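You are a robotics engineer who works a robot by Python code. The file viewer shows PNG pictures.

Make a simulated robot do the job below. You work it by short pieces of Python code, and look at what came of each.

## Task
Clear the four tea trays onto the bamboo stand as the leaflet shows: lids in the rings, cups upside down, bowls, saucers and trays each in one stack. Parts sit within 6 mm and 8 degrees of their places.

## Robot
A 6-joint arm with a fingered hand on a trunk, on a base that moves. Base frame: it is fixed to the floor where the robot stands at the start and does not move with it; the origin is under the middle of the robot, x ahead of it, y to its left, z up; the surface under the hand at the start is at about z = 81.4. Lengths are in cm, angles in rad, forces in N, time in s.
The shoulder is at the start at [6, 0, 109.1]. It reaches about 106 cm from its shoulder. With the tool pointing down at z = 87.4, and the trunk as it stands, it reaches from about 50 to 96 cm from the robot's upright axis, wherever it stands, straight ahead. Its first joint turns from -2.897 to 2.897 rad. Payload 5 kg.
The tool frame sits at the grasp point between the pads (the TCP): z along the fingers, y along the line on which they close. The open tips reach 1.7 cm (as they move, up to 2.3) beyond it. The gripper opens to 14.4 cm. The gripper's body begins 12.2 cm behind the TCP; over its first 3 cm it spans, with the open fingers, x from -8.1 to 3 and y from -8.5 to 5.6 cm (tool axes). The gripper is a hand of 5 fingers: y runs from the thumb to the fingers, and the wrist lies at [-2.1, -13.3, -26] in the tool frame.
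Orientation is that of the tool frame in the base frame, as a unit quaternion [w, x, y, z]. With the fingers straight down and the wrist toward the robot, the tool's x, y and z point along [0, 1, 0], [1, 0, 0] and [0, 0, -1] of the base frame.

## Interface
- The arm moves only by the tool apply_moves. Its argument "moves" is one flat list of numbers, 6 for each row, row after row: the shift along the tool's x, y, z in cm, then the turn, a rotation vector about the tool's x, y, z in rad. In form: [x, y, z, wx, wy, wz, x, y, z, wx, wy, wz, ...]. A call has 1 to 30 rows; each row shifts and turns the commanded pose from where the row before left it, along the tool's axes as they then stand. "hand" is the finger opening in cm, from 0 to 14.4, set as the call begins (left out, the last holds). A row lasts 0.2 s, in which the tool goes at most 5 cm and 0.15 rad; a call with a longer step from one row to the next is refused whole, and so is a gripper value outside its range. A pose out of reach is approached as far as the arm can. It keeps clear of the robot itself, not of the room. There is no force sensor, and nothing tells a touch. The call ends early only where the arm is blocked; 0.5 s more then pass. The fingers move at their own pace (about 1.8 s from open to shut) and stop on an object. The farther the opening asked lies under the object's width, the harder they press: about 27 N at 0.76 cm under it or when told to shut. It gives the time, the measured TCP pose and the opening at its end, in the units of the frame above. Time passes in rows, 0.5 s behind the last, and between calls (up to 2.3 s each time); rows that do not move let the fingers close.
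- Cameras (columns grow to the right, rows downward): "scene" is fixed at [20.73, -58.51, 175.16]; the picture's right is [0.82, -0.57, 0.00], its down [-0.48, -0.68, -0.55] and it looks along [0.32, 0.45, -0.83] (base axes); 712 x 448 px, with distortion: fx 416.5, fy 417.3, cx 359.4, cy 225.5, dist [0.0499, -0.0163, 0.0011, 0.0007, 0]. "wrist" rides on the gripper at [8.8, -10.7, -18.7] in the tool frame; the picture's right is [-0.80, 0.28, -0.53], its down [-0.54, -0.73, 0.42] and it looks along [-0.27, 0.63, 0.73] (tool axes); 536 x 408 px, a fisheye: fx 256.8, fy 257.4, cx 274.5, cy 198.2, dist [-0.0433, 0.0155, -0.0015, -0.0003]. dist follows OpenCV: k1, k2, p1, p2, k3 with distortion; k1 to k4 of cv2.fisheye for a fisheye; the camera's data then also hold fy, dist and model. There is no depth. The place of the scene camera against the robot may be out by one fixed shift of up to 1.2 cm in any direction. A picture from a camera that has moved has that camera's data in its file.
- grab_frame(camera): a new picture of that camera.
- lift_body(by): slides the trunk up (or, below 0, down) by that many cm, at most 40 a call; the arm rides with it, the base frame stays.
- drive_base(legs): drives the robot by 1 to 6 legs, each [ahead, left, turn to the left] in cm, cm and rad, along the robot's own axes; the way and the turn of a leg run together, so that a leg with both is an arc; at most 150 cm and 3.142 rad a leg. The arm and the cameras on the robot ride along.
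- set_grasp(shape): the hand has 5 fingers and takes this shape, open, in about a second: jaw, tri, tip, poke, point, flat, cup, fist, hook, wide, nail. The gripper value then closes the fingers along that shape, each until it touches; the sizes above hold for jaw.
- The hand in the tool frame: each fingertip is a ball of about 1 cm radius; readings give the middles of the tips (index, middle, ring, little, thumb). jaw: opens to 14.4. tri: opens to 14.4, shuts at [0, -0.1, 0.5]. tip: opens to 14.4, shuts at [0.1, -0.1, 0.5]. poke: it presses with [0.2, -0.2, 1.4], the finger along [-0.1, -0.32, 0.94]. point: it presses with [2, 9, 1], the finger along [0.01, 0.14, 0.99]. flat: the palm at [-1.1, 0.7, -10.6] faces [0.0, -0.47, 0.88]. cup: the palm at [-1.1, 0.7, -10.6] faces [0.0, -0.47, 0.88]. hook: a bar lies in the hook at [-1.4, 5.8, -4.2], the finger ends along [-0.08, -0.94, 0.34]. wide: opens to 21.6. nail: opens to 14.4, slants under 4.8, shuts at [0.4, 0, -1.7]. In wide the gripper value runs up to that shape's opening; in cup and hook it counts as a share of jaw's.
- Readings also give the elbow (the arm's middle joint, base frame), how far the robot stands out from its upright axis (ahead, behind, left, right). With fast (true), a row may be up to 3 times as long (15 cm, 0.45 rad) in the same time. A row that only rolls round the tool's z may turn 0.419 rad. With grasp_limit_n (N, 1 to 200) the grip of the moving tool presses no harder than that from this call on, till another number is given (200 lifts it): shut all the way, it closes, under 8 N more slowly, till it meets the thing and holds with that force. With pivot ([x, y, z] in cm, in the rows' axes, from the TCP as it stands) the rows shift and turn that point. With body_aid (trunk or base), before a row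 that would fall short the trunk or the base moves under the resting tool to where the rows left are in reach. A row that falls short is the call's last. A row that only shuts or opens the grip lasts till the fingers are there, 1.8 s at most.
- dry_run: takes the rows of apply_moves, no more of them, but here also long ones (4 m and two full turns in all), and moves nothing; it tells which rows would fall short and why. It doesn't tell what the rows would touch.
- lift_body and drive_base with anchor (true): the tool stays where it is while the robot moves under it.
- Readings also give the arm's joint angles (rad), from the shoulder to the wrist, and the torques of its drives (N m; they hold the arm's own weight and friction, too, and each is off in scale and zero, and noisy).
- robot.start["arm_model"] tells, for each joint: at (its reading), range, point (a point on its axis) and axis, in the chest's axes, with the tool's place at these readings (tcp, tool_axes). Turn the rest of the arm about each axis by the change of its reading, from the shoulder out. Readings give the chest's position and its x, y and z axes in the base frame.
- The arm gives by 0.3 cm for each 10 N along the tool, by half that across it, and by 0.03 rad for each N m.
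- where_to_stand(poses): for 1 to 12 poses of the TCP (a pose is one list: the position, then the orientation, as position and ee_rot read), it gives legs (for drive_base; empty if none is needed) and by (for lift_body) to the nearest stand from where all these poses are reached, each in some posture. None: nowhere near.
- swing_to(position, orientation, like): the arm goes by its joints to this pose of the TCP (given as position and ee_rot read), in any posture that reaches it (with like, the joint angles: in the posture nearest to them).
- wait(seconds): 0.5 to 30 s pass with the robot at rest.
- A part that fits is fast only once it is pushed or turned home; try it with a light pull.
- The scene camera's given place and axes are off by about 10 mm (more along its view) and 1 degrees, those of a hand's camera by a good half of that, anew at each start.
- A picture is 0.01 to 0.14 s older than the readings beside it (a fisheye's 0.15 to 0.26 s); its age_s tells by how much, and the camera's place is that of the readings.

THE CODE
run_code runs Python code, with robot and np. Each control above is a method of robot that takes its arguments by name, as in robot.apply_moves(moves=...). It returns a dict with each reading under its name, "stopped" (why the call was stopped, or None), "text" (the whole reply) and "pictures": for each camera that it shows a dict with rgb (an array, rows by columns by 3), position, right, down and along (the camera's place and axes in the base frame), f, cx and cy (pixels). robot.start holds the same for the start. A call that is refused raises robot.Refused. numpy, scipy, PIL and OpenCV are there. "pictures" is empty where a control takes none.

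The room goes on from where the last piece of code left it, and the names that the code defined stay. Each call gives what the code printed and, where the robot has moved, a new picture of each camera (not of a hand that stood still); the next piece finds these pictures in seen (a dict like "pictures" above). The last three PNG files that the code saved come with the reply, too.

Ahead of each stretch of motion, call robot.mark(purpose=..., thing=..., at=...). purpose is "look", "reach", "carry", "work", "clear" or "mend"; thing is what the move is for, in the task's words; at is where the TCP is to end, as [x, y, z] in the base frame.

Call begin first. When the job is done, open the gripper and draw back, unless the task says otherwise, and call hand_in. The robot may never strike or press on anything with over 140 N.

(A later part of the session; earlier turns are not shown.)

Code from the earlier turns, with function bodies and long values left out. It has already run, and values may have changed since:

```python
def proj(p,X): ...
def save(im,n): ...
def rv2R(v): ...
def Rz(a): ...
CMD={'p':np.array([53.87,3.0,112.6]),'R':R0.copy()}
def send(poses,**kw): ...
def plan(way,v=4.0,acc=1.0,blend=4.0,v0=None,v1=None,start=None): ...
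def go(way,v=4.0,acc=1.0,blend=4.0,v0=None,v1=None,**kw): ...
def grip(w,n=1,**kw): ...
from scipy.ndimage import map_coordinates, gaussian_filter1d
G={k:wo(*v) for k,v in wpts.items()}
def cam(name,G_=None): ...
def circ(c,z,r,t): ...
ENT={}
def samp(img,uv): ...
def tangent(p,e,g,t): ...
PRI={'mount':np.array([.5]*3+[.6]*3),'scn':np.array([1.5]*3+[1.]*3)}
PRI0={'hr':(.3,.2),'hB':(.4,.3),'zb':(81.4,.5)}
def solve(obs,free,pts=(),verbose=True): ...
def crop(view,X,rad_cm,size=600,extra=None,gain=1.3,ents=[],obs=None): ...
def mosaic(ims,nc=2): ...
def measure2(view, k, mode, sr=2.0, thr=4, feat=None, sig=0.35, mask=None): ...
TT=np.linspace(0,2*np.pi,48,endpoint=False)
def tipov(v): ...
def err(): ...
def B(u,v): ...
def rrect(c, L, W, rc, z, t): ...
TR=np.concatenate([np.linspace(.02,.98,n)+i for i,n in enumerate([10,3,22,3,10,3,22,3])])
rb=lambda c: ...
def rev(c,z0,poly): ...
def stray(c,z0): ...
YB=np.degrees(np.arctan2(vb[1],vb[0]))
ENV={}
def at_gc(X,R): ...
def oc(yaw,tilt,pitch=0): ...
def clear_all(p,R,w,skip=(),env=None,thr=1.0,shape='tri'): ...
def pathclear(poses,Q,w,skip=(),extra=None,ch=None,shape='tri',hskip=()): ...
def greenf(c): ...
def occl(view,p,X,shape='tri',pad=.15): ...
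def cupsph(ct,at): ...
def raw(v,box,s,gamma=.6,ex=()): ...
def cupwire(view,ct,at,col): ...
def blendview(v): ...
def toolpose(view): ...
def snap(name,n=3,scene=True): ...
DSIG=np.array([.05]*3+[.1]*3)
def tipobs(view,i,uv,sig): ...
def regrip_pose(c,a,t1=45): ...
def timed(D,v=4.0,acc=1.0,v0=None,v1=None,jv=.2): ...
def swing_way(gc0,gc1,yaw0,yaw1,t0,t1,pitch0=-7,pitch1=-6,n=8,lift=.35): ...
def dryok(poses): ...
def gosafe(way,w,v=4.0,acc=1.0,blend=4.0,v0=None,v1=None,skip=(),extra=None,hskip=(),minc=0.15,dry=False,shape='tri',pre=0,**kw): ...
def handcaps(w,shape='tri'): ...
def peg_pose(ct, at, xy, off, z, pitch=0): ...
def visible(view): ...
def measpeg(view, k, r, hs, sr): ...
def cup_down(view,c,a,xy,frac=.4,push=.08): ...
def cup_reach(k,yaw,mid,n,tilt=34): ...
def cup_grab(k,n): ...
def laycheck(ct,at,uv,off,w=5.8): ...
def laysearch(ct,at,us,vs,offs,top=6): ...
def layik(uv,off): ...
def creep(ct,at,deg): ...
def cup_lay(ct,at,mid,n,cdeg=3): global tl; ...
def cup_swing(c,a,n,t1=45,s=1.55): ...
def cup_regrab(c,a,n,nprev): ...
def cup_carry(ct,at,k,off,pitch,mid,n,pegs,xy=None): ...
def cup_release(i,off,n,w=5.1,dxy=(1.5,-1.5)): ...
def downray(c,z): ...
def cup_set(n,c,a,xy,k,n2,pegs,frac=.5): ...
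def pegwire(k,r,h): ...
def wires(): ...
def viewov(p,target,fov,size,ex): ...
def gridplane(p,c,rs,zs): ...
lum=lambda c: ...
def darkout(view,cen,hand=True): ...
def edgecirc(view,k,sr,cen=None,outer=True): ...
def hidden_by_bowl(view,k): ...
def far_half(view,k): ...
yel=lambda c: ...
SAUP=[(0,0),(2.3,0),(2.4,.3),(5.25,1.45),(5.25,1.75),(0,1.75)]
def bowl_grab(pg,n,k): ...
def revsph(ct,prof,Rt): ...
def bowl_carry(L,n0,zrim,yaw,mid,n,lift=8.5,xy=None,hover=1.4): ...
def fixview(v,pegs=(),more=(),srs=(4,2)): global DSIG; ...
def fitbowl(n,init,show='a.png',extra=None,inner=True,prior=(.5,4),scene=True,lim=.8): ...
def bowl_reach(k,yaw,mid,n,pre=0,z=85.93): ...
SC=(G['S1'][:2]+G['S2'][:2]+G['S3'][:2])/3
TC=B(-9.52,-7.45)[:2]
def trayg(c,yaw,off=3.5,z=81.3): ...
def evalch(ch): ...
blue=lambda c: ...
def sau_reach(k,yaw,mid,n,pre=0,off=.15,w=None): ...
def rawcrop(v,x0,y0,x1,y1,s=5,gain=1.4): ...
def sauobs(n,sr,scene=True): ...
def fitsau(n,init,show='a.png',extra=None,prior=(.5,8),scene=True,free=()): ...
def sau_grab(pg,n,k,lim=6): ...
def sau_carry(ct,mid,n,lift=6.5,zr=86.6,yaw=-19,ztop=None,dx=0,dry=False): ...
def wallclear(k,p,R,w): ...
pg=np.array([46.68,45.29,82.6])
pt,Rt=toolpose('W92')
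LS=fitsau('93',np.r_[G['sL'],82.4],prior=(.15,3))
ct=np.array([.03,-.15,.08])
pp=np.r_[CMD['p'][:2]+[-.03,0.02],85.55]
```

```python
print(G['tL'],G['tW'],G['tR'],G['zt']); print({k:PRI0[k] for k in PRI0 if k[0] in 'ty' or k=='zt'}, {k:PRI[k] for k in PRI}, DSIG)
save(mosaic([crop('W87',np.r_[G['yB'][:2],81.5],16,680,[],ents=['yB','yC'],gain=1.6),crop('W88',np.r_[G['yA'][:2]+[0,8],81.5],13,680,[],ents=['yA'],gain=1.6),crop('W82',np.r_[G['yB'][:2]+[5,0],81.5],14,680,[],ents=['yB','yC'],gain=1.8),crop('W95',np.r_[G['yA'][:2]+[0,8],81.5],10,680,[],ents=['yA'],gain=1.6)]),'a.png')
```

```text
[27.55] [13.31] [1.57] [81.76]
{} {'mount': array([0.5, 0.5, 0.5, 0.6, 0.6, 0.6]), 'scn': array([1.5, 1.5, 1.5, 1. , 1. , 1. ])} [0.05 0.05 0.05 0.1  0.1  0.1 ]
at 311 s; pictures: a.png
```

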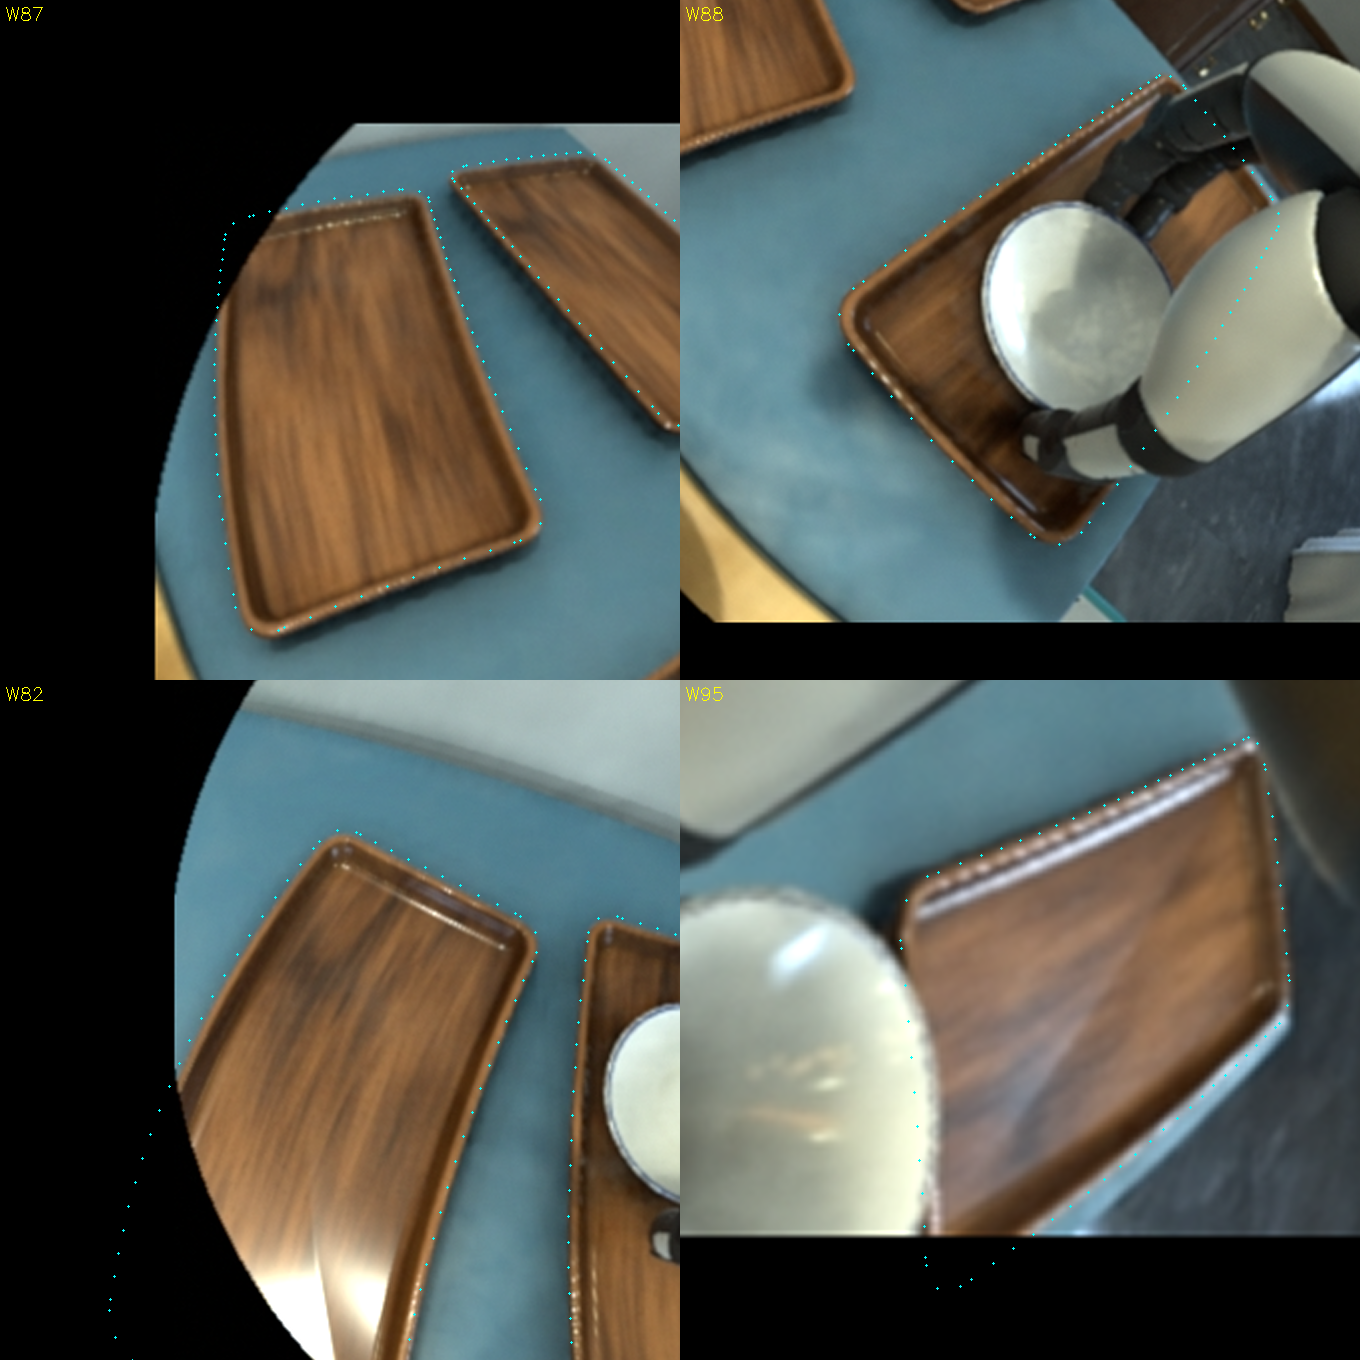

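```python
def traymask(view,k,hand=True):
    def m(X,uv,p):
        if hand and occl(view,p,X[None],pad=.6)[0]: return False
        c=G[k]; th=np.radians(c[-1] if len(c)==3 else c[5]); ax=np.array([[np.cos(th),np.sin(th)],[-np.sin(th),np.cos(th)]]); l=ax@(X[:2]-c[:2])
        ex=np.maximum(np.abs(l)-[G['tL'][0]/2-G['tR'][0],G['tW'][0]/2-G['tR'][0]],0)*np.sign(l); n=ax.T@ex/(np.linalg.norm(ex)+1e-9)
        v=p['position']-X
        if n@v[:2]/v[2]>0.6 or v[2]/np.linalg.norm(v)<.5: return False
        a=samp(p['f32'],proj(p,[np.r_[X[:2]+n*1.3,X[2]],np.r_[X[:2]-n*.35,X[2]],np.r_[X[:2]-n*1.2,X[2]]]))
        return bool(a[0][2]>a[0][0]*1.1 and a[0][1]>a[0][0]*1.05 and a[2][0]>a[2][2]*1.35)
    return m
VL={'yA':['W61','W62','W87','W88','W72','S95','S91'],'yB':['W61','W62','W67','W68','W72','W73','W74','W77','W78','W82','W83','W87','W88','S95','S91'],'yC':['W61','W73','W74','W82','W83','S95','S91'],'yL':['W91','W92','W93','S95','S87']}
old={k:G[k].copy() for k in ['yA','yB','yC','yL','tL','tW','tR','zt']}
keep=DSIG; DSIG=np.array([.1,.1,.1,.15,.15,.15])
for sr in (3.5,2):
    ob=[measure2(v,k,'out-',sr if v[0]=='W' else min(sr,2),4,feat=rb,mask=traymask(v,k),sig=.5 if v[0]=='W' else .4) for k in VL for v in VL[k]]
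    ob=[o for o in ob if o]
    vs=sorted(set(o['view'] for o in ob if o['view'][0]=='W'))
    SD=solve(ob,['yA','yB','yC','yL','tL','tW','tR','zt']+['d'+v for v in vs],verbose=sr==2)
DSIG=keep
for k in old: print(k,old[k],G[k],SD[k])
print({v:G['d'+v].round(2).tolist() for v in vs})
save(mosaic([crop('W87',np.r_[G['yB'][:2],81.5],16,680,[],ents=['yB','yC'],gain=1.6,obs=ob),crop('W88',np.r_[G['yA'][:2]+[0,8],81.5],13,680,[],ents=['yA'],gain=1.6,obs=ob),crop('W82',np.r_[G['yB'][:2]+[5,0],81.5],14,680,[],ents=['yB','yC'],gain=1.8,obs=ob),crop('S95',np.r_[G['yB'][:2]+[0,-9],81.5],20,680,[],ents=['yB','yC'],gain=1.3,obs=ob)]),'a.png')
```

```text
S87 47 rms 0.16; S91 213 rms 0.19; S95 252 rms 0.18; W61 69 rms 0.16; W62 56 rms 0.17; W67 46 rms 0.11; W68 49 rms 0.12; W72 88 rms 0.15; W73 80 rms 0.11; W74 75 rms 0.13; W77 47 rms 0.11; W78 51 rms 0.13; W82 76 rms 0.17; W83 72 rms 0.16; W87 79 rms 0.20; W88 68 rms 0.24; W91 27 rms 0.23; W92 23 rms 0.24; W93 26 rms 0.20; 
yA [ 49.83 -37.8  -83.8 ] [ 49.79 -37.79 -83.91] [0.01 0.01 0.05]
yB [ 76.84 -24.09  -3.82] [ 76.79 -24.07  -3.82] [0.02 0.01 0.04]
yC [ 79.89 -42.25   9.  ] [ 79.81 -42.22   8.98] [0.02 0.01 0.05]
yL [52.5  46.72 10.65] [52.43 46.77 10.7 ] [0.02 0.04 0.1 ]
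tL [27.55] [27.56] [0.02]
tW [13.31] [13.32] [0.01]
tR [1.57] [1.56] [0.02]
zt [81.76] [81.71] [0.03]
{'W61': [0.11, -0.12, -0.23, 0.11, 0.1, 0.06], 'W62': [-0.04, 0.01, -0.08, -0.01, -0.01, 0.12], 'W67': [-0.03, 0.0, 0.03, -0.04, 0.0, 0.08], 'W68': [-0.12, -0.06, 0.02, 0.02, -0.05, 0.14], 'W72': [0.05, -0.08, -0.13, 0.01, 0.09, 0.03], 'W73': [0.05, -0.18, 0.01, 0.1, 0.04, 0.14], 'W74': [0.01, -0.1, 0.03, 0.06, 0.04, 0.12], 'W77': [-0.01, -0.0, -0.08, -0.01, 0.02, 0.01], 'W78': [-0.13, -0.04, -0.1, 0.01, -0.05, 0.12], 'W82': [0.05, -0.14, -0.16, 0.02, -0.05, 0.11], 'W83': [-0.15, -0.02, 0.04, 0.07, 0.01, 0.06], 'W87': [0.16, -0.07, -0.34, 0.0, 0.08, 0.04], 'W88': [0.01, 0.06, -0.06, -0.03, 0.03, -0.04], 'W91': [-0.11, -0.12, -0.07, 0.09, -0.07, 0.03], 'W92': [-0.06, -0.17, -0.09, 0.11, -0.07, 0.05], 'W93': [-0.07, -0.09, -0.05, 0.07, -0.09, -0.04]}
at 311 s; pictures: a.png
```

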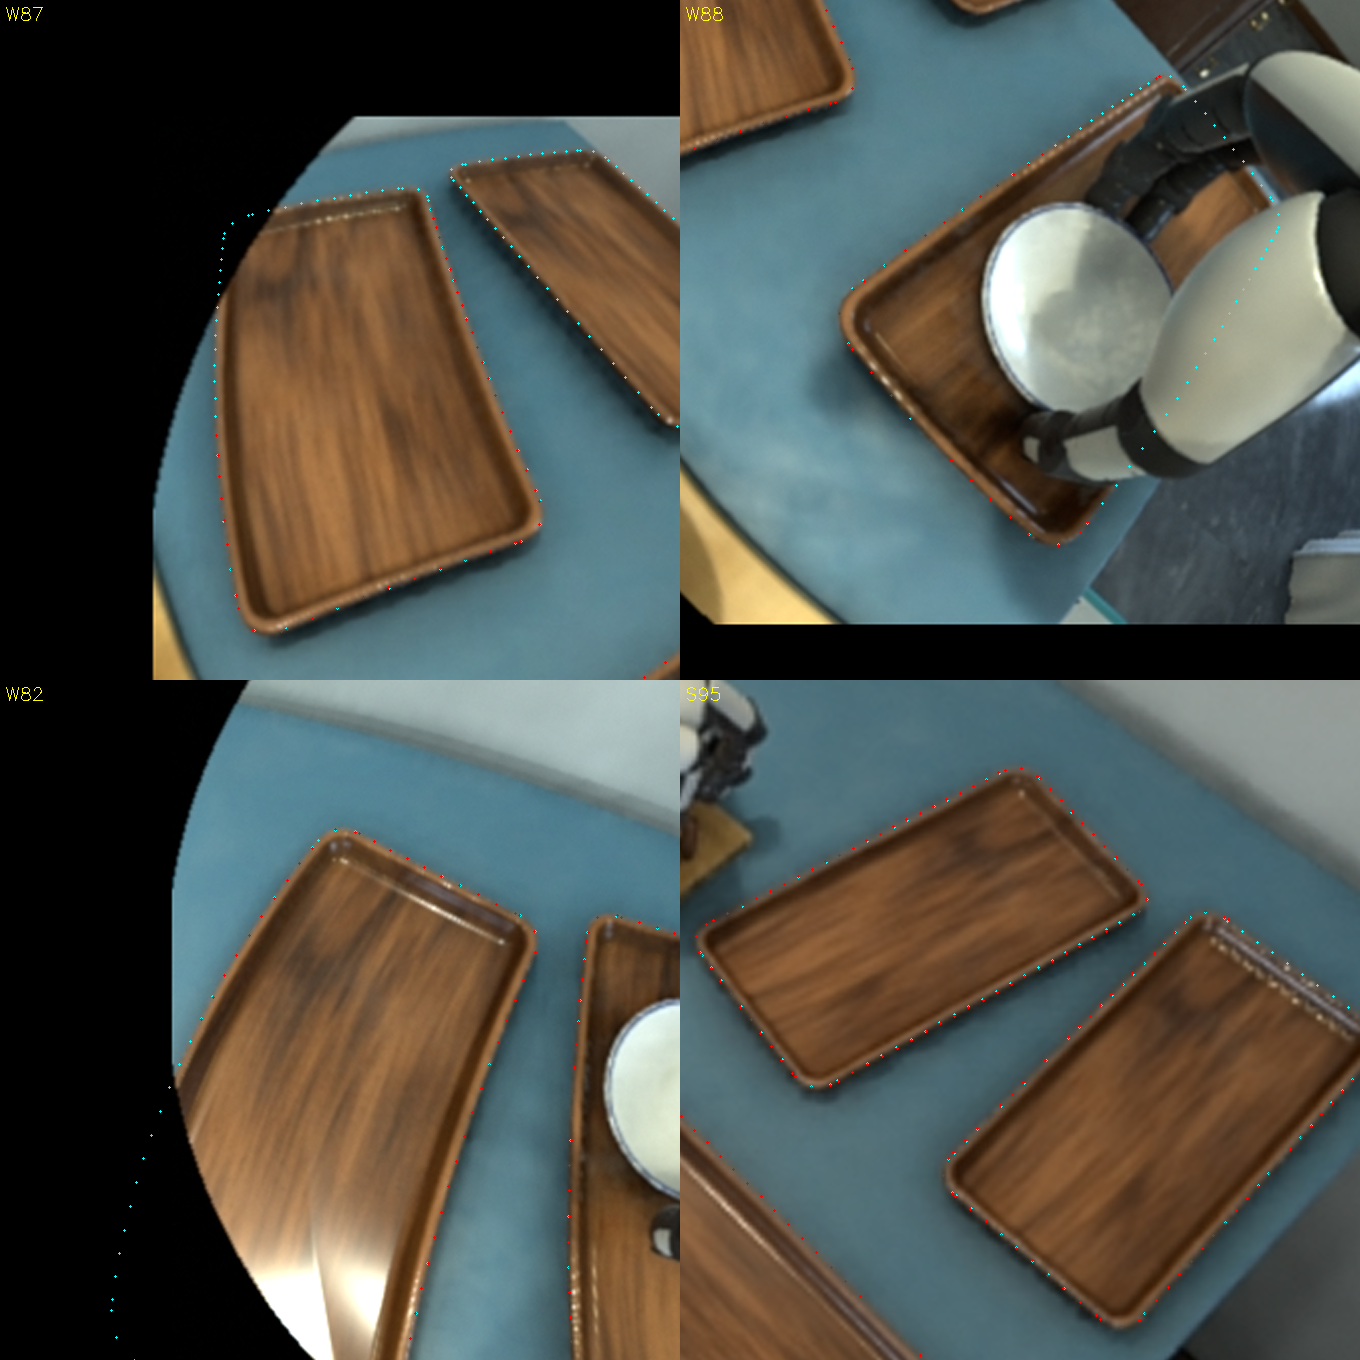

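```python
for k in 'LABC': ENV['y'+k]=stray(G['y'+k],80.1)
print([ (n,a.round(1).tolist(),ra,b.round(1).tolist(),rb_) for n,a,ra,b,rb_ in handcaps(14.4)])
print({k:np.round([ (G[k][:2]-B(0,0)[:2])@(B(1,0)-B(0,0))[:2],(G[k][:2]-B(0,0)[:2])@(B(0,1)-B(0,0))[:2]],2).tolist() for k in ['T1','T2','T3','T4','T5','T6','P2','P3']})
print(YB)
for off in (2.5,2.8,3.1,3.4,3.7,4.0):
    out=[]
    for w in (12.7,13.9,14.4):
        p,R=trayg(TC,7.8,off,z=82.6); p=p+R[:,1]*.1
        out.append(clear_all(p,R,w,skip=('board','table'),thr=1.2)[:2])
    print(off,out)
for k,y in (('L',100.7),('A',6.1),('B',-93.82),('C',-81.02)):
    p,R=trayg(G['y'+k],y,3.3); p=p+R[:,1]*.1
    print(k,clear_all(p,R,14.4,thr=2.5))
```

```text
[('index', [1.2, 8.2, 0.6], 1.0, [1.5, 8.9, -1.6], 1.1), ('index', [1.5, 8.9, -1.6], 1.1, [1.8, 8.2, -5.0], 1.25), ('index', [1.8, 8.2, -5.0], 1.25, [1.8, 5.0, -9.5], 1.4), ('middle', [-1.2, 8.2, 0.6], 1.0, [-1.3, 9.1, -1.6], 1.1), ('middle', [-1.3, 9.1, -1.6], 1.1, [-1.4, 8.7, -5.0], 1.25), ('middle', [-1.4, 8.7, -5.0], 1.25, [-1.3, 5.5, -9.5], 1.4), ('thumb', [0.0, -8.4, 0.5], 1.05, [0.1, -8.6, -2.2], 1.25), ('thumb', [0.1, -8.6, -2.2], 1.25, [0.5, -7.9, -6.9], 1.6), ('thumb', [0.5, -7.9, -6.9], 1.6, [1.0, -4.9, -12.0], 2.0), ('thumb', [1.0, -4.9, -12.0], 2.0, [0.0, -5.0, -15.0], 2.5), ('ring', [-3.6, 4.5, -10.0], 1.3, [-3.8, 3.2, -4.7], 1.2), ('ring', [-3.8, 3.2, -4.7], 1.2, [-3.6, 0.0, -5.2], 1.1), ('ring', [-3.6, 0.0, -5.2], 1.1, [-3.5, -1.0, -7.8], 1.0), ('little', [-6.2, 2.6, -11.0], 1.3, [-6.1, 2.2, -5.3], 1.2), ('little', [-6.1, 2.2, -5.3], 1.2, [-5.6, -0.8, -6.3], 1.1), ('little', [-5.6, -0.8, -6.3], 1.1, [-5.2, -1.2, -8.8], 1.0), ('palm', [-6.5, 2.1, -12.1], 1.7, [-6.5, -3.7, -15.6], 1.7), ('palm', [1.0, 3.8, -11.5], 2.0, [0.5, -5.0, -17.0], 2.3), ('wrist',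 [-2.0, -8.0, -18.9], 4.2, [-2.1, -13.3, -26.0], 5.6), ('camera', [9.3, -11.7, -19.7], 1.9, [9.3, -11.7, -19.7], 1.9), ('camera', [9.3, -11.7, -19.9], 0.9, [2.0, -9.5, -20.0], 0.9)]
{'T1': [-19.51, -0.09], 'T2': [0.49, -0.1], 'T3': [4.92, -7.47], 'T4': [0.51, -14.81], 'T5': [-19.46, -14.8], 'T6': [-23.98, -7.45], 'P2': [-10.63, 2.87], 'P3': [-1.4, 2.87]}
7.776824127803626
2.5 [[(-0.21, 'cup2', 'index'), (0.72, 'P2', 'index')], [(-0.47, 'cup2', 'index'), (0.5, 'P2', 'index')], [(-0.57, 'cup2', 'index'), (0.42, 'P2', 'index')]]
2.8 [[(0.02, 'cup2', 'index'), (0.94, 'P2', 'index')], [(-0.22, 'cup2', 'index'), (0.73, 'P2', 'index')], [(-0.31, 'cup2', 'index'), (0.66, 'P2', 'index')]]
3.1 [[(0.26, 'cup2', 'index'), (1.05, 'cup3', 'middle')], [(0.04, 'cup2', 'index'), (0.89, 'cup3', 'middle')], [(-0.04, 'cup2', 'index'), (0.84, 'cup3', 'middle')]]
3.4 [[(0.51, 'cup2', 'index'), (0.79, 'cup3', 'middle')], [(0.3, 'cup2', 'index'), (0.62, 'cup3', 'middle')], [(0.23, 'cup2', 'index'), (0.56, 'cup3', 'middle')]]
3.7 [[(0.52, 'cup3', 'middle'), (0.76, 'cup2', 'index')], [(0.34, 'cup3', 'middle'), (0.57, 'cup2', 'index')], [(0.28, 'cup3', 'middle'), (0.5, 'cup2', 'index')]]
4.0 [[(0.27, 'cup3', 'middle'), (1.03, 'cup2', 'index')], [(0.07, 'cup3', 'middle'), (0.85, 'cup2', 'index')], [(-0.0, 'cup3', 'middle'), (0.78, 'cup2', 'index')]]
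L [(0.06, 'table', 'thumb'), (0.57, 'yL', 'thumb'), (1.52, 'board', 'thumb')]
A [(0.06, 'table', 'thumb'), (0.57, 'yA', 'thumb')]
B [(0.06, 'table', 'thumb'), (0.57, 'yB', 'thumb'), (2.36, 'board', 'thumb')]
C [(0.06, 'table', 'thumb'), (0.57, 'yC', 'thumb')]
at 311 s; pictures: none, as the robot has not moved
```

```python
for k in ('cup2','cup3'):
    # centre and radius of the model by height
    gx,gy=np.meshgrid(np.arange(48,62,.05),np.arange(4,26,.05)); 
    for z in (81.6,83,84.5,85.6):
        X=np.c_[gx.ravel(),gy.ravel(),np.full(gx.size,z)]; m=ENV[k](X)<0
        c=X[m,:2].mean(0); print(k,z,'uv',np.round([(c-B(0,0)[:2])@(B(1,0)-B(0,0))[:2],(c-B(0,0)[:2])@(B(0,1)-B(0,0))[:2]],2),'r %.2f'%np.sqrt(m.sum()*.0025/np.pi))
OFF=3.55
def trayg(c,yaw,off=OFF,z=81.32):
    R=oc(yaw,0,-1); return at_gc(np.r_[c[:2],z],R)-R[:,0]*off+R[:,1]*.1,R
pg,Rg=trayg(G['yB'],G['yB'][2]-90)
way=[(CMD['p']+[0,0,4.5],None,2.5),(pg+[0,0,7.5],Rg,4),(pg+[0,0,2.4],Rg)]
ps,Q=gosafe(way,11.6,v=4.5,acc=1.1,dry=True)
pathclear(ps,Q,14.4)
way=[(CMD['p']+[.5,0,5.5],None,2.5),(np.r_[69,-14,91.5],oc(-45,0,-1),4),(pg+[0,0,7.0],Rg,4),(pg+[0,0,2.4],Rg)]
ps,Q=gosafe(way,11.6,v=4.5,acc=1.1,dry=True)
pathclear(ps,Q,14.4)
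```

```text
cup2 81.6 uv [-10.63   2.87] r 2.28
cup2 83 uv [-10.63   2.87] r 2.14
cup2 84.5 uv [-10.63   2.87] r 1.99
cup2 85.6 uv [-10.63   2.87] r 1.88
cup3 81.6 uv [-1.4   2.87] r 2.28
cup3 83 uv [-1.4   2.87] r 2.14
cup3 84.5 uv [-1.4   2.87] r 1.99
cup3 85.6 uv [-1.4   2.87] r 1.88
rows 15 err 0.000 min|q5| 0.56 dq [0.02 0.08 0.13 0.08 0.13 0.12] margin [2.74 1.32 0.57 1.67 1.17 1.68] qend [-0.    0.74  1.14 -1.17  1.64  1.32]
clear [0.55, 1.14, 1.72, 2.48, 2.76, 2.69, 2.62, 2.55, 2.61, 3.19, 4.83, 5.76, 3.34, 1.56, 0.76] (0.55, 'sst4', 'thumb')
clear [0.67, 0.66, 1.08, 1.82, 2.74, 2.67, 2.6, 2.53, 2.45, 2.78, 4.13, 5.94, 3.59, 1.99, 1.34] (0.66, 'stack3', 'thumb')
rows 15 err 0.000 min|q5| 0.56 dq [0.02 0.08 0.11 0.08 0.13 0.1 ] margin [2.74 1.32 0.57 1.67 1.16 1.68] qend [-0.    0.74  1.14 -1.17  1.64  1.32]
clear [0.48, 1.32, 2.17, 3.32, 4.22, 4.26, 4.02, 3.59, 3.41, 3.75, 4.96, 5.57, 3.38, 1.58, 0.76] (0.48, 'sst4', 'thumb')
clear [0.72, 0.83, 1.41, 2.45, 4.02, 4.24, 3.99, 3.57, 3.17, 3.27, 4.24, 5.74, 3.64, 2.0, 1.34] (0.72, 'stack1', 'thumb')
at 311 s; pictures: scene, wrist
```

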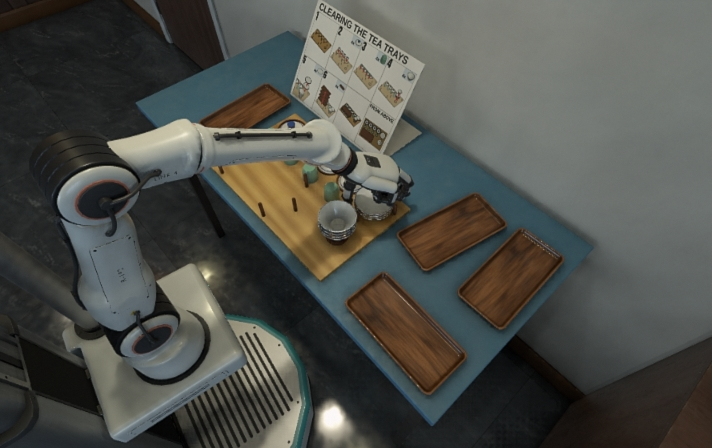

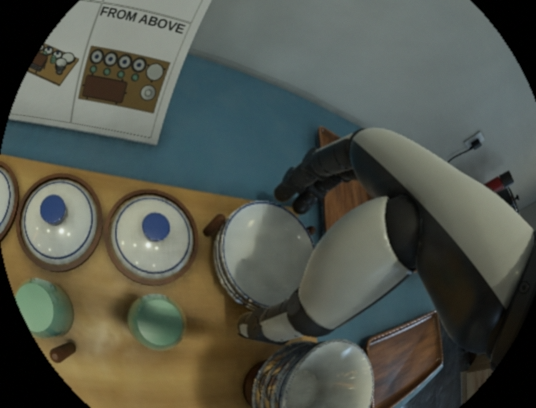

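```python
def edges(view,k,sr,mask=None,sig=.5,thr=5):
    p=cam(view); e=ENT[k]; img=p['f32']; H,W=img.shape[:2]
    X,uv,nr=tangent(p,e,G,e['t']); cen=proj(p,G[k][:3])[0]; T=[];U=[];N=[]
    for i in range(len(uv)):
        if not(6<uv[i,0]<W-7 and 6<uv[i,1]<H-7): continue
        if view[0]=='W' and np.hypot(uv[i,0]-p['cx'],uv[i,1]-p['cy'])>258: continue
        if occl(view,p,X[i][None],pad=.6 if view[0]=='W' else .9)[0]: continue
        c=G[k]; Rk=trayR(c); l=Rk.T@(X[i]-c[:3]); ex=np.maximum(np.abs(l[:2])-[G['tL'][0]/2-G['tR'][0],G['tW'][0]/2-G['tR'][0]],0)*np.sign(l[:2]); n3=Rk@np.r_[ex/np.linalg.norm(ex),0]
        v=p['position']-X[i]
        if n3@v/(Rk[:,2]@v)>.75 or Rk[:,2]@v/np.linalg.norm(v)<.45: continue
        n=nr[i]*np.sign((proj(p,X[i]+n3)[0]-uv[i])@nr[i])
        s=np.arange(-sr-5,sr+5.01,.125); cc=samp(img,uv[i]+s[:,None]*n)
        o=samp(img,uv[i]+np.array([sr+1.2,sr+2.5])[:,None]*n); ins=samp(img,proj(p,X[i]-n3*1.3))[0]
        if not ins[0]>ins[2]*1.3: continue
        teal=(o[:,1]>o[:,0]*1.02).all()
        board=((o[:,0]>o[:,2]*1.4)&(o[:,1]>o[:,0]*.70)&(o[:,1]>ins[1]*1.1)).all()
        if teal: g=-gaussian_filter1d(rb(cc),5,order=1)*8
        elif board: g=gaussian_filter1d(cc[:,1]-.55*cc[:,0],5,order=1)*8*2.5
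        else: continue
        if mask is not None and not mask(X[i],uv[i],p): continue
        m=np.abs(s)<=sr; j=np.where(m)[0][np.argmax(g[m])]
        if abs(s[j])>sr-.2 or g[j]<thr: continue
        T.append(e['t'][i]);U.append(uv[i]+s[j]*n);N.append(n)
    if len(T)<3: return None
    return dict(view=view,ent=k,t=np.array(T),uv=np.array(U),n=np.array(N),sig=sig)
def trayR(c): return rv2R(np.radians([c[3],c[4],0]))@Rz(c[5])
def trayfn(k): return lambda g,t: g[k][:3]+rrect([0,0,0],g['tL'][0],g['tW'][0],g['tR'][0],0,t)@trayR(g[k]).T
ENT['ht']=dict(fn=trayfn('ht'),t=TR,kind='c')
def fittray(n,init,prior=(.5,3,2),show='a.png',extra=None,scene=True,srs=(4,2.5,1.5),mask=None):
    k='ht'; G[k]=np.array(init,float); PRI0[k]=(G[k].copy(),np.array([prior[0]]*3+[prior[1]]*2+[prior[2]]))
    for sr in srs:
        ob=[edges('W'+n,k,sr,mask)]+([edges('S'+n,k,min(sr,2),mask,sig=.4)] if scene else [])
        ob=[o for o in ob if o]; SD=solve(ob,[k],verbose=sr==srs[-1])
    pt,Rt=toolpose('W'+n); L=G[k].copy(); Rk=trayR(L)
    print('tray',L,SD[k],'in tool',Rt.T@(L[:3]-pt),'long axis in tool',Rt.T@Rk[:,0],'normal in tool',Rt.T@Rk[:,2],[(o['view'],len(o['t'])) for o in ob])
    if show: save(mosaic([crop(v,L[:3],17 if v[0]=='W' else 16,680,tipov(v)+(extra or []),ents=[k],obs=ob,gain=1.6 if v[0]=='W' else 1.2) for v in ['W'+n,'S'+n]]),show)
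    return L
robot.mark(purpose='reach',thing='tea tray',at=pg.tolist())
gosafe(way,14.4,v=4.5,acc=1.1,hand=14.4,minc=.5)
snap('96',3)
LT=fittray('96',np.r_[G['yB'][:2],81.71,0,0,G['yB'][2]],prior=(.4,.2,1))
```

```text
rows 15 err 0.000 min|q5| 0.56 dq [0.02 0.08 0.11 0.08 0.13 0.1 ] margin [2.74 1.32 0.57 1.67 1.16 1.68] qend [-0.    0.74  1.14 -1.17  1.64  1.32]
clear [0.72, 0.83, 1.41, 2.45, 4.02, 4.24, 3.99, 3.57, 3.17, 3.27, 4.24, 5.74, 3.64, 2.0, 1.34] (0.72, 'stack1', 'thumb')
t 314.9 pos [ 73.2 -23.9  84.2] err [-0.04  0.03 -0.07] roterr deg [0.32 0.19 0.27] open 13.91 stopped None ch [-0.86, -9.97, 95.02]
  tips [[1.33, 8.14, 0.52], [-1.2, 8.15, 0.57], [-3.5, -1.01, -7.93], [-5.14, -1.19, -8.88], [0.01, -8.29, 0.33]] q [0.003, 0.733, 0.0, 1.143, -1.162, 1.635, 1.316] tau [1.19, -28.62, -0.86, -10.54, -1.86, -0.96, 0.0]
S96 51 rms 0.15; W96 49 rms 0.18; 
tray [ 76.75 -24.15  81.75   0.23  -0.13  -3.98] [0.02 0.01 0.03 0.15 0.1  0.08] in tool [ 3.56 -0.02  2.43] long axis in tool [ 1.    0.01 -0.01] normal in tool [-0.01  0.02 -1.  ] [('W96', 49), ('S96', 51)]
at 315 s; pictures: scene, wrist, a.png
```

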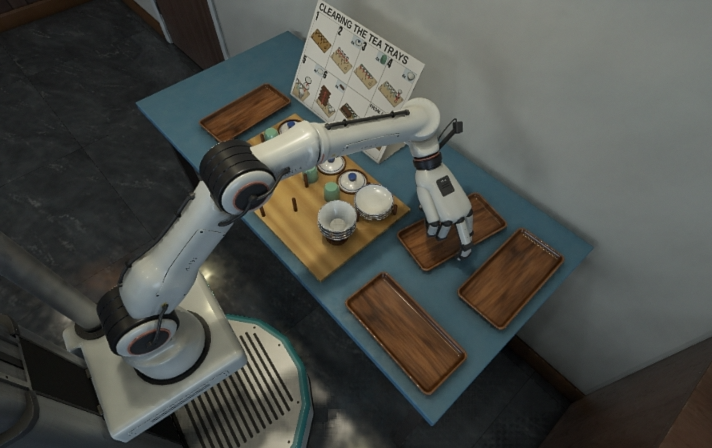

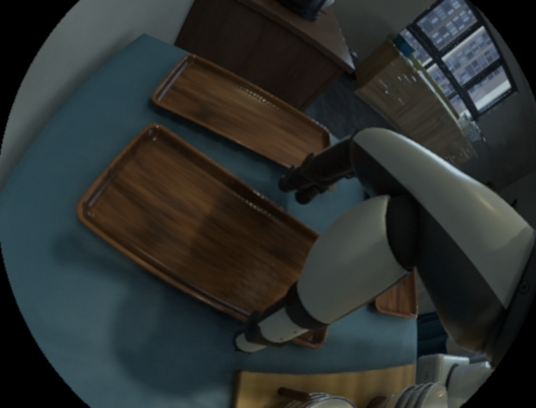

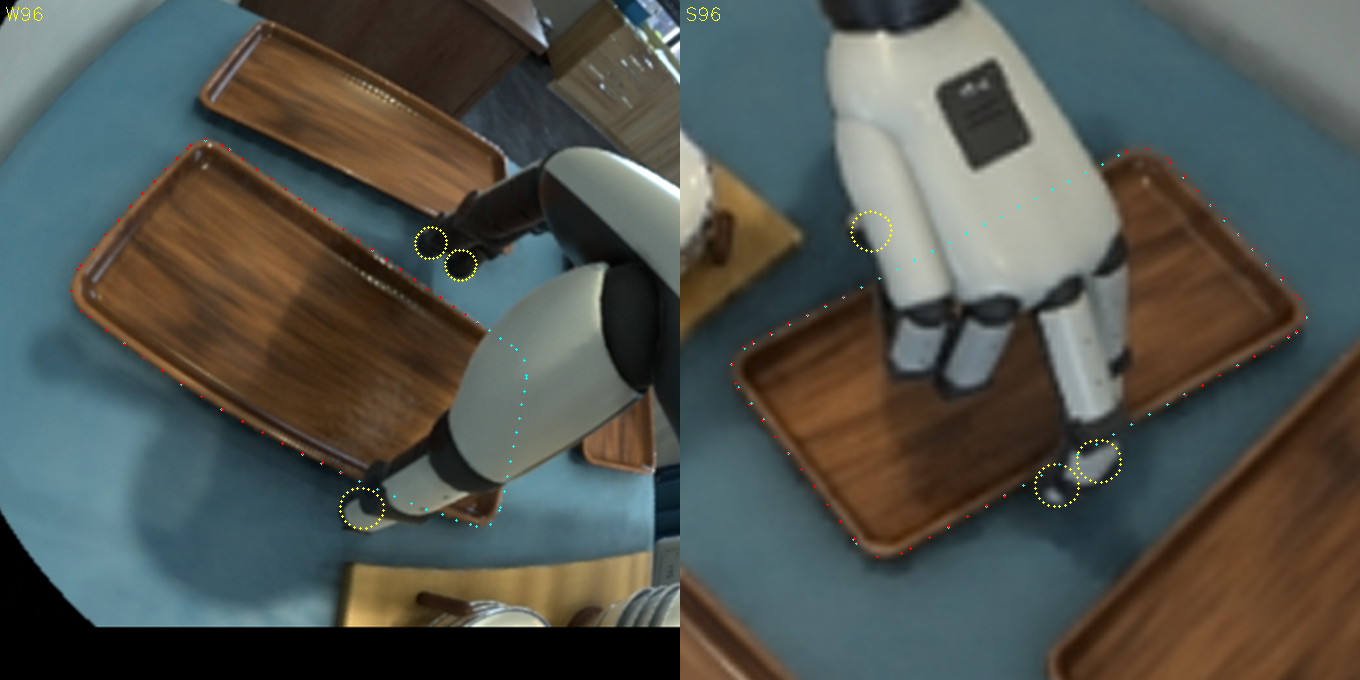

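```python
def tray_grab(L,n0,n,k,zt=81.86,lim=20):
    pt,Rt=toolpose('W'+n0); ct=Rt.T@(L[:3]-pt); ax=Rt.T@trayR(L)[:,0]; dy=np.degrees(np.arctan2(ax[1]*np.sign(ax[0]),abs(ax[0])))
    Rn=CMD['R']@Rz(dy*.8)
    d=Rt@np.array([ct[0]-OFF,ct[1]+.1,0]); e=err()
    pn=np.r_[CMD['p'][:2]+d[:2],zt-e[2]*.7]
    print('shift',d,'dyaw',dy)
    go([(pn,Rn)],v=1.8,acc=.6)
    assert abs(err()[2])<.3
    grip(0.0,1,grasp_limit_n=lim)
    snap(n); del ENV['y'+k]
    return fittray(n,L,prior=(.3,2,1))
LT2=tray_grab(LT,'96','97','B')
```

```text
shift [ 0.01 -0.08  0.  ] dyaw 0.37396623098661913
rows 4 err 0.000 min|q5| 1.60 dq [0.   0.01 0.01 0.01 0.01 0.02] margin [2.86 1.3  1.11 1.69 1.23 1.63] qend [ 0.    0.76  1.16 -1.16  1.6   1.37]
t 316.2 pos [ 73.15 -24.    81.88] err [-0.1   0.01 -0.03] roterr deg [ 0.32  0.19 -0.01] open 13.91 stopped None ch [-0.86, -9.97, 95.02]
  tips [[1.33, 8.14, 0.52], [-1.2, 8.15, 0.57], [-3.5, -1.01, -7.93], [-5.14, -1.19, -8.88], [0.01, -8.29, 0.33]] q [0.005, 0.756, 0.0, 1.164, -1.152, 1.597, 1.363] tau [0.64, -28.01, -0.68, -9.94, -1.84, -0.85, 0.0]
t 317.1 pos [ 73.23 -24.03  81.81] err [-0.02 -0.02 -0.1 ] roterr deg [ 0.43  0.18 -0.01] open 13.16 stopped None ch [-0.86, -9.97, 95.02]
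  tips [[1.32, 7.61, 0.57], [-1.22, 7.66, 0.65], [-3.57, -0.95, -8.0], [-5.12, -1.27, -8.98], [-0.06, -7.37, 0.52]] q [0.005, 0.754, 0.0, 1.166, -1.15, 1.597, 1.365] tau [1.12, -28.47, -0.79, -10.69, -1.97, -0.73, 0.06]
S97 53 rms 0.23; W97 44 rms 0.24; 
tray [ 76.81 -24.08  81.75   0.49  -0.42  -3.9 ] [0.02 0.01 0.03 0.21 0.12 0.09] in tool [ 3.58 -0.16  0.05] long axis in tool [ 1.   -0.   -0.01] normal in tool [-0.01  0.02 -1.  ] [('W97', 44), ('S97', 53)]
at 317 s; pictures: scene, wrist, a.png
```

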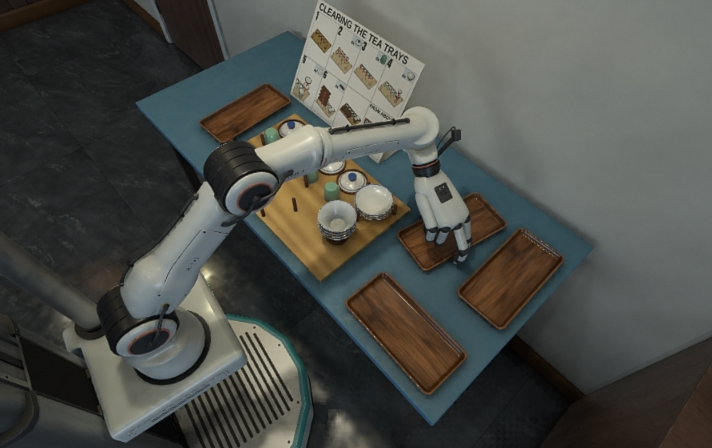

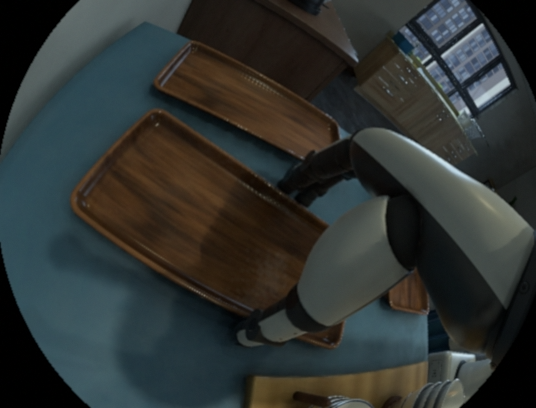

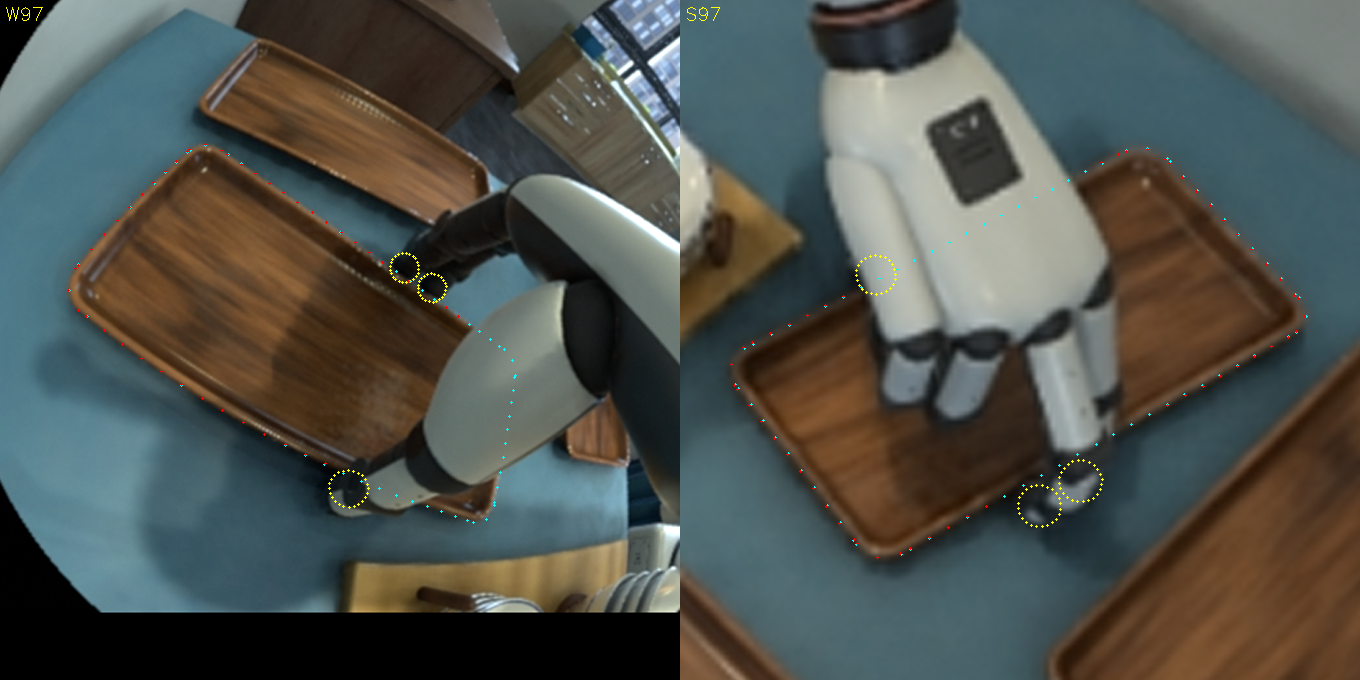

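```python
robot.mark(purpose='carry',thing='tea tray',at=[44.6,15.2,83.2])
poses=[(CMD['p'].copy(),CMD['R'].copy())]+plan([(CMD['p']+[0,0,3.2],None)],v=1.5,acc=.5)
send(poses)
snap('98',3); pt,Rt=toolpose('W97'); ct=Rt.T@(LT2[:3]-pt); pt,Rt=toolpose('W98')
LT3=fittray('98',np.r_[pt+Rt@ct,0,1,LT2[5]],prior=(.5,5,2),srs=(7,4,2.5,1.5))
```

```text
t 318.6 pos [ 73.16 -23.89  85.07] err [-0.09  0.12 -0.04] roterr deg [ 0.32  0.3  -0.01] open 12.92 stopped None ch [-0.86, -9.97, 95.01]
  tips [[1.32, 7.61, 0.57], [-1.21, 7.48, 0.61], [-3.57, -0.58, -9.32], [-5.37, -0.82, -10.0], [-0.07, -7.28, 0.48]] q [0.003, 0.731, 0.0, 1.126, -1.169, 1.663, 1.297] tau [1.3, -28.83, -1.58, -11.73, -2.02, -0.84, 0.0]
S98 44 rms 0.36; W98 45 rms 0.24; 
tray [ 76.79 -24.25  84.23  -0.62  10.88  -3.5 ] [0.03 0.01 0.04 0.25 0.1  0.09] in tool [3.64 0.08 0.8 ] long axis in tool [ 0.98 -0.01  0.18] normal in tool [ 0.18 -0.01 -0.98] [('W98', 45), ('S98', 44)]
at 319 s; pictures: scene, wrist, a.png
```

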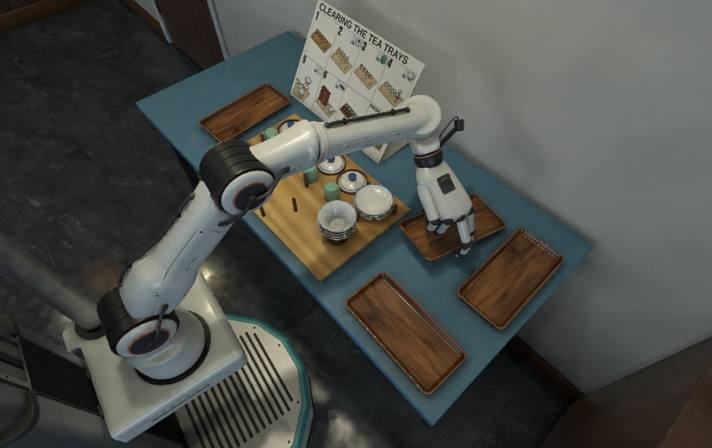

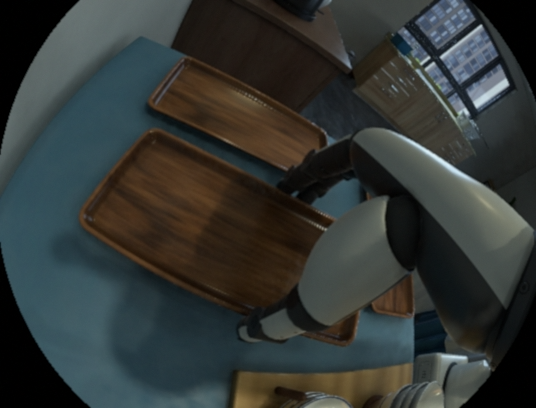

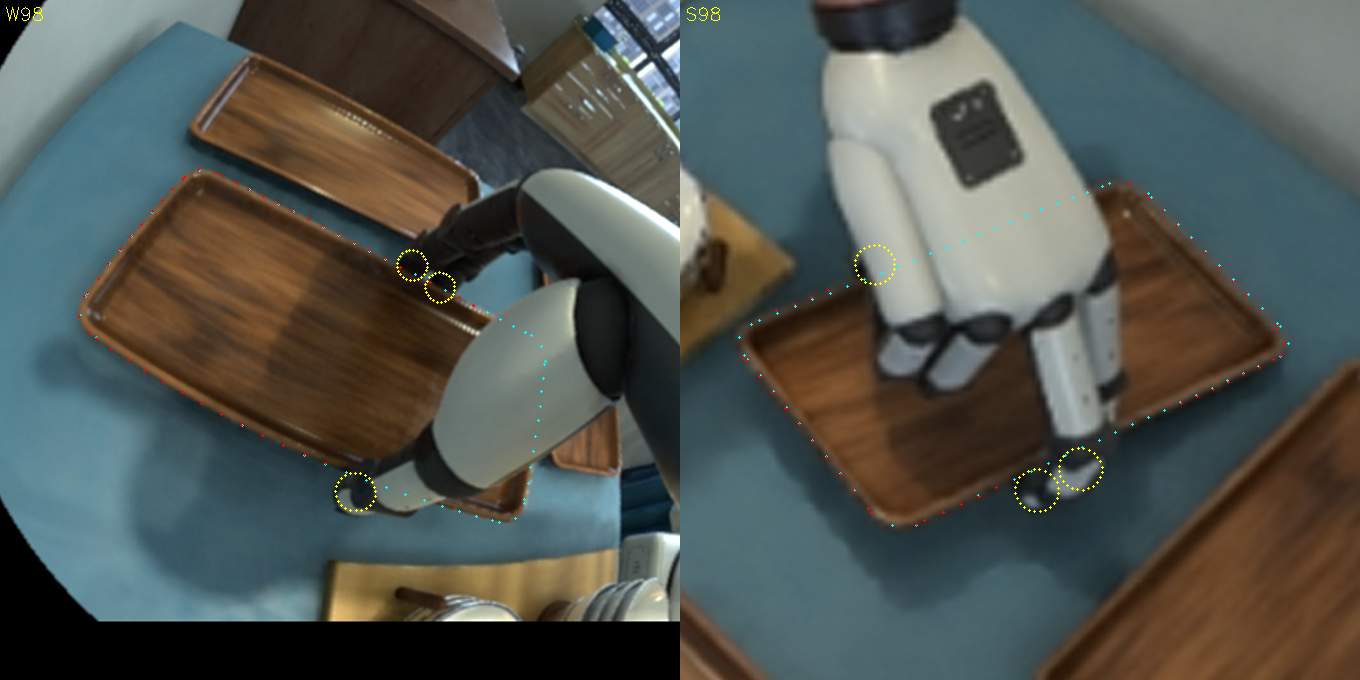

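```python
robot.mark(purpose='mend',thing='tea tray',at=(CMD['p']-[0,0,2.9]).tolist())
go([(CMD['p']-[0,0,3.15],None)],v=1.4,acc=.5)
grip(14.4,1)
snap('99',3)
LT4=fittray('99',np.r_[G['yB'][:2],81.71,0,0,G['yB'][2]],prior=(.4,1,1))
```

```text
rows 5 err 0.000 min|q5| 1.60 dq [0.   0.01 0.01 0.01 0.02 0.02] margin [2.86 1.3  1.09 1.69 1.2  1.63] qend [ 0.    0.76  1.16 -1.16  1.6   1.37]
t 319.9 pos [ 73.16 -23.96  81.82] err [-0.09  0.05 -0.14] roterr deg [0.09 0.08 0.11] open 12.86 stopped None ch [-0.86, -9.97, 95.02]
  tips [[1.32, 7.61, 0.57], [-1.21, 7.48, 0.61], [-3.57, -0.58, -9.32], [-5.37, -0.82, -10.0], [-0.07, -7.28, 0.48]] q [0.003, 0.752, 0.0, 1.169, -1.154, 1.592, 1.37] tau [0.85, -29.06, -0.76, -10.34, -1.84, -0.8, -0.15]
t 325.1 pos [ 73.13 -23.97  81.87] err [-0.12  0.04 -0.09] roterr deg [-0.02  0.43 -0.01] open 13.82 stopped None ch [-0.86, -9.97, 95.02]
  tips [[1.29, 8.03, 0.49], [-1.28, 8.31, 0.54], [-3.55, -1.04, -7.8], [-5.13, -1.15, -8.77], [0.06, -8.31, 0.3]] q [0.002, 0.757, 0.0, 1.162, -1.159, 1.604, 1.361] tau [1.05, -28.87, -1.1, -11.03, -1.86, -0.67, -0.09]
S99 53 rms 0.14; W99 46 rms 0.26; 
tray [ 76.7  -24.21  81.77   0.46  -0.25  -3.46] [0.02 0.01 0.03 0.19 0.11 0.08] in tool [ 3.6  -0.04  0.1 ] long axis in tool [ 1.   -0.01 -0.01] normal in tool [-0.01  0.03 -1.  ] [('W99', 46), ('S99', 53)]
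at 325 s; pictures: scene, wrist, a.png
```

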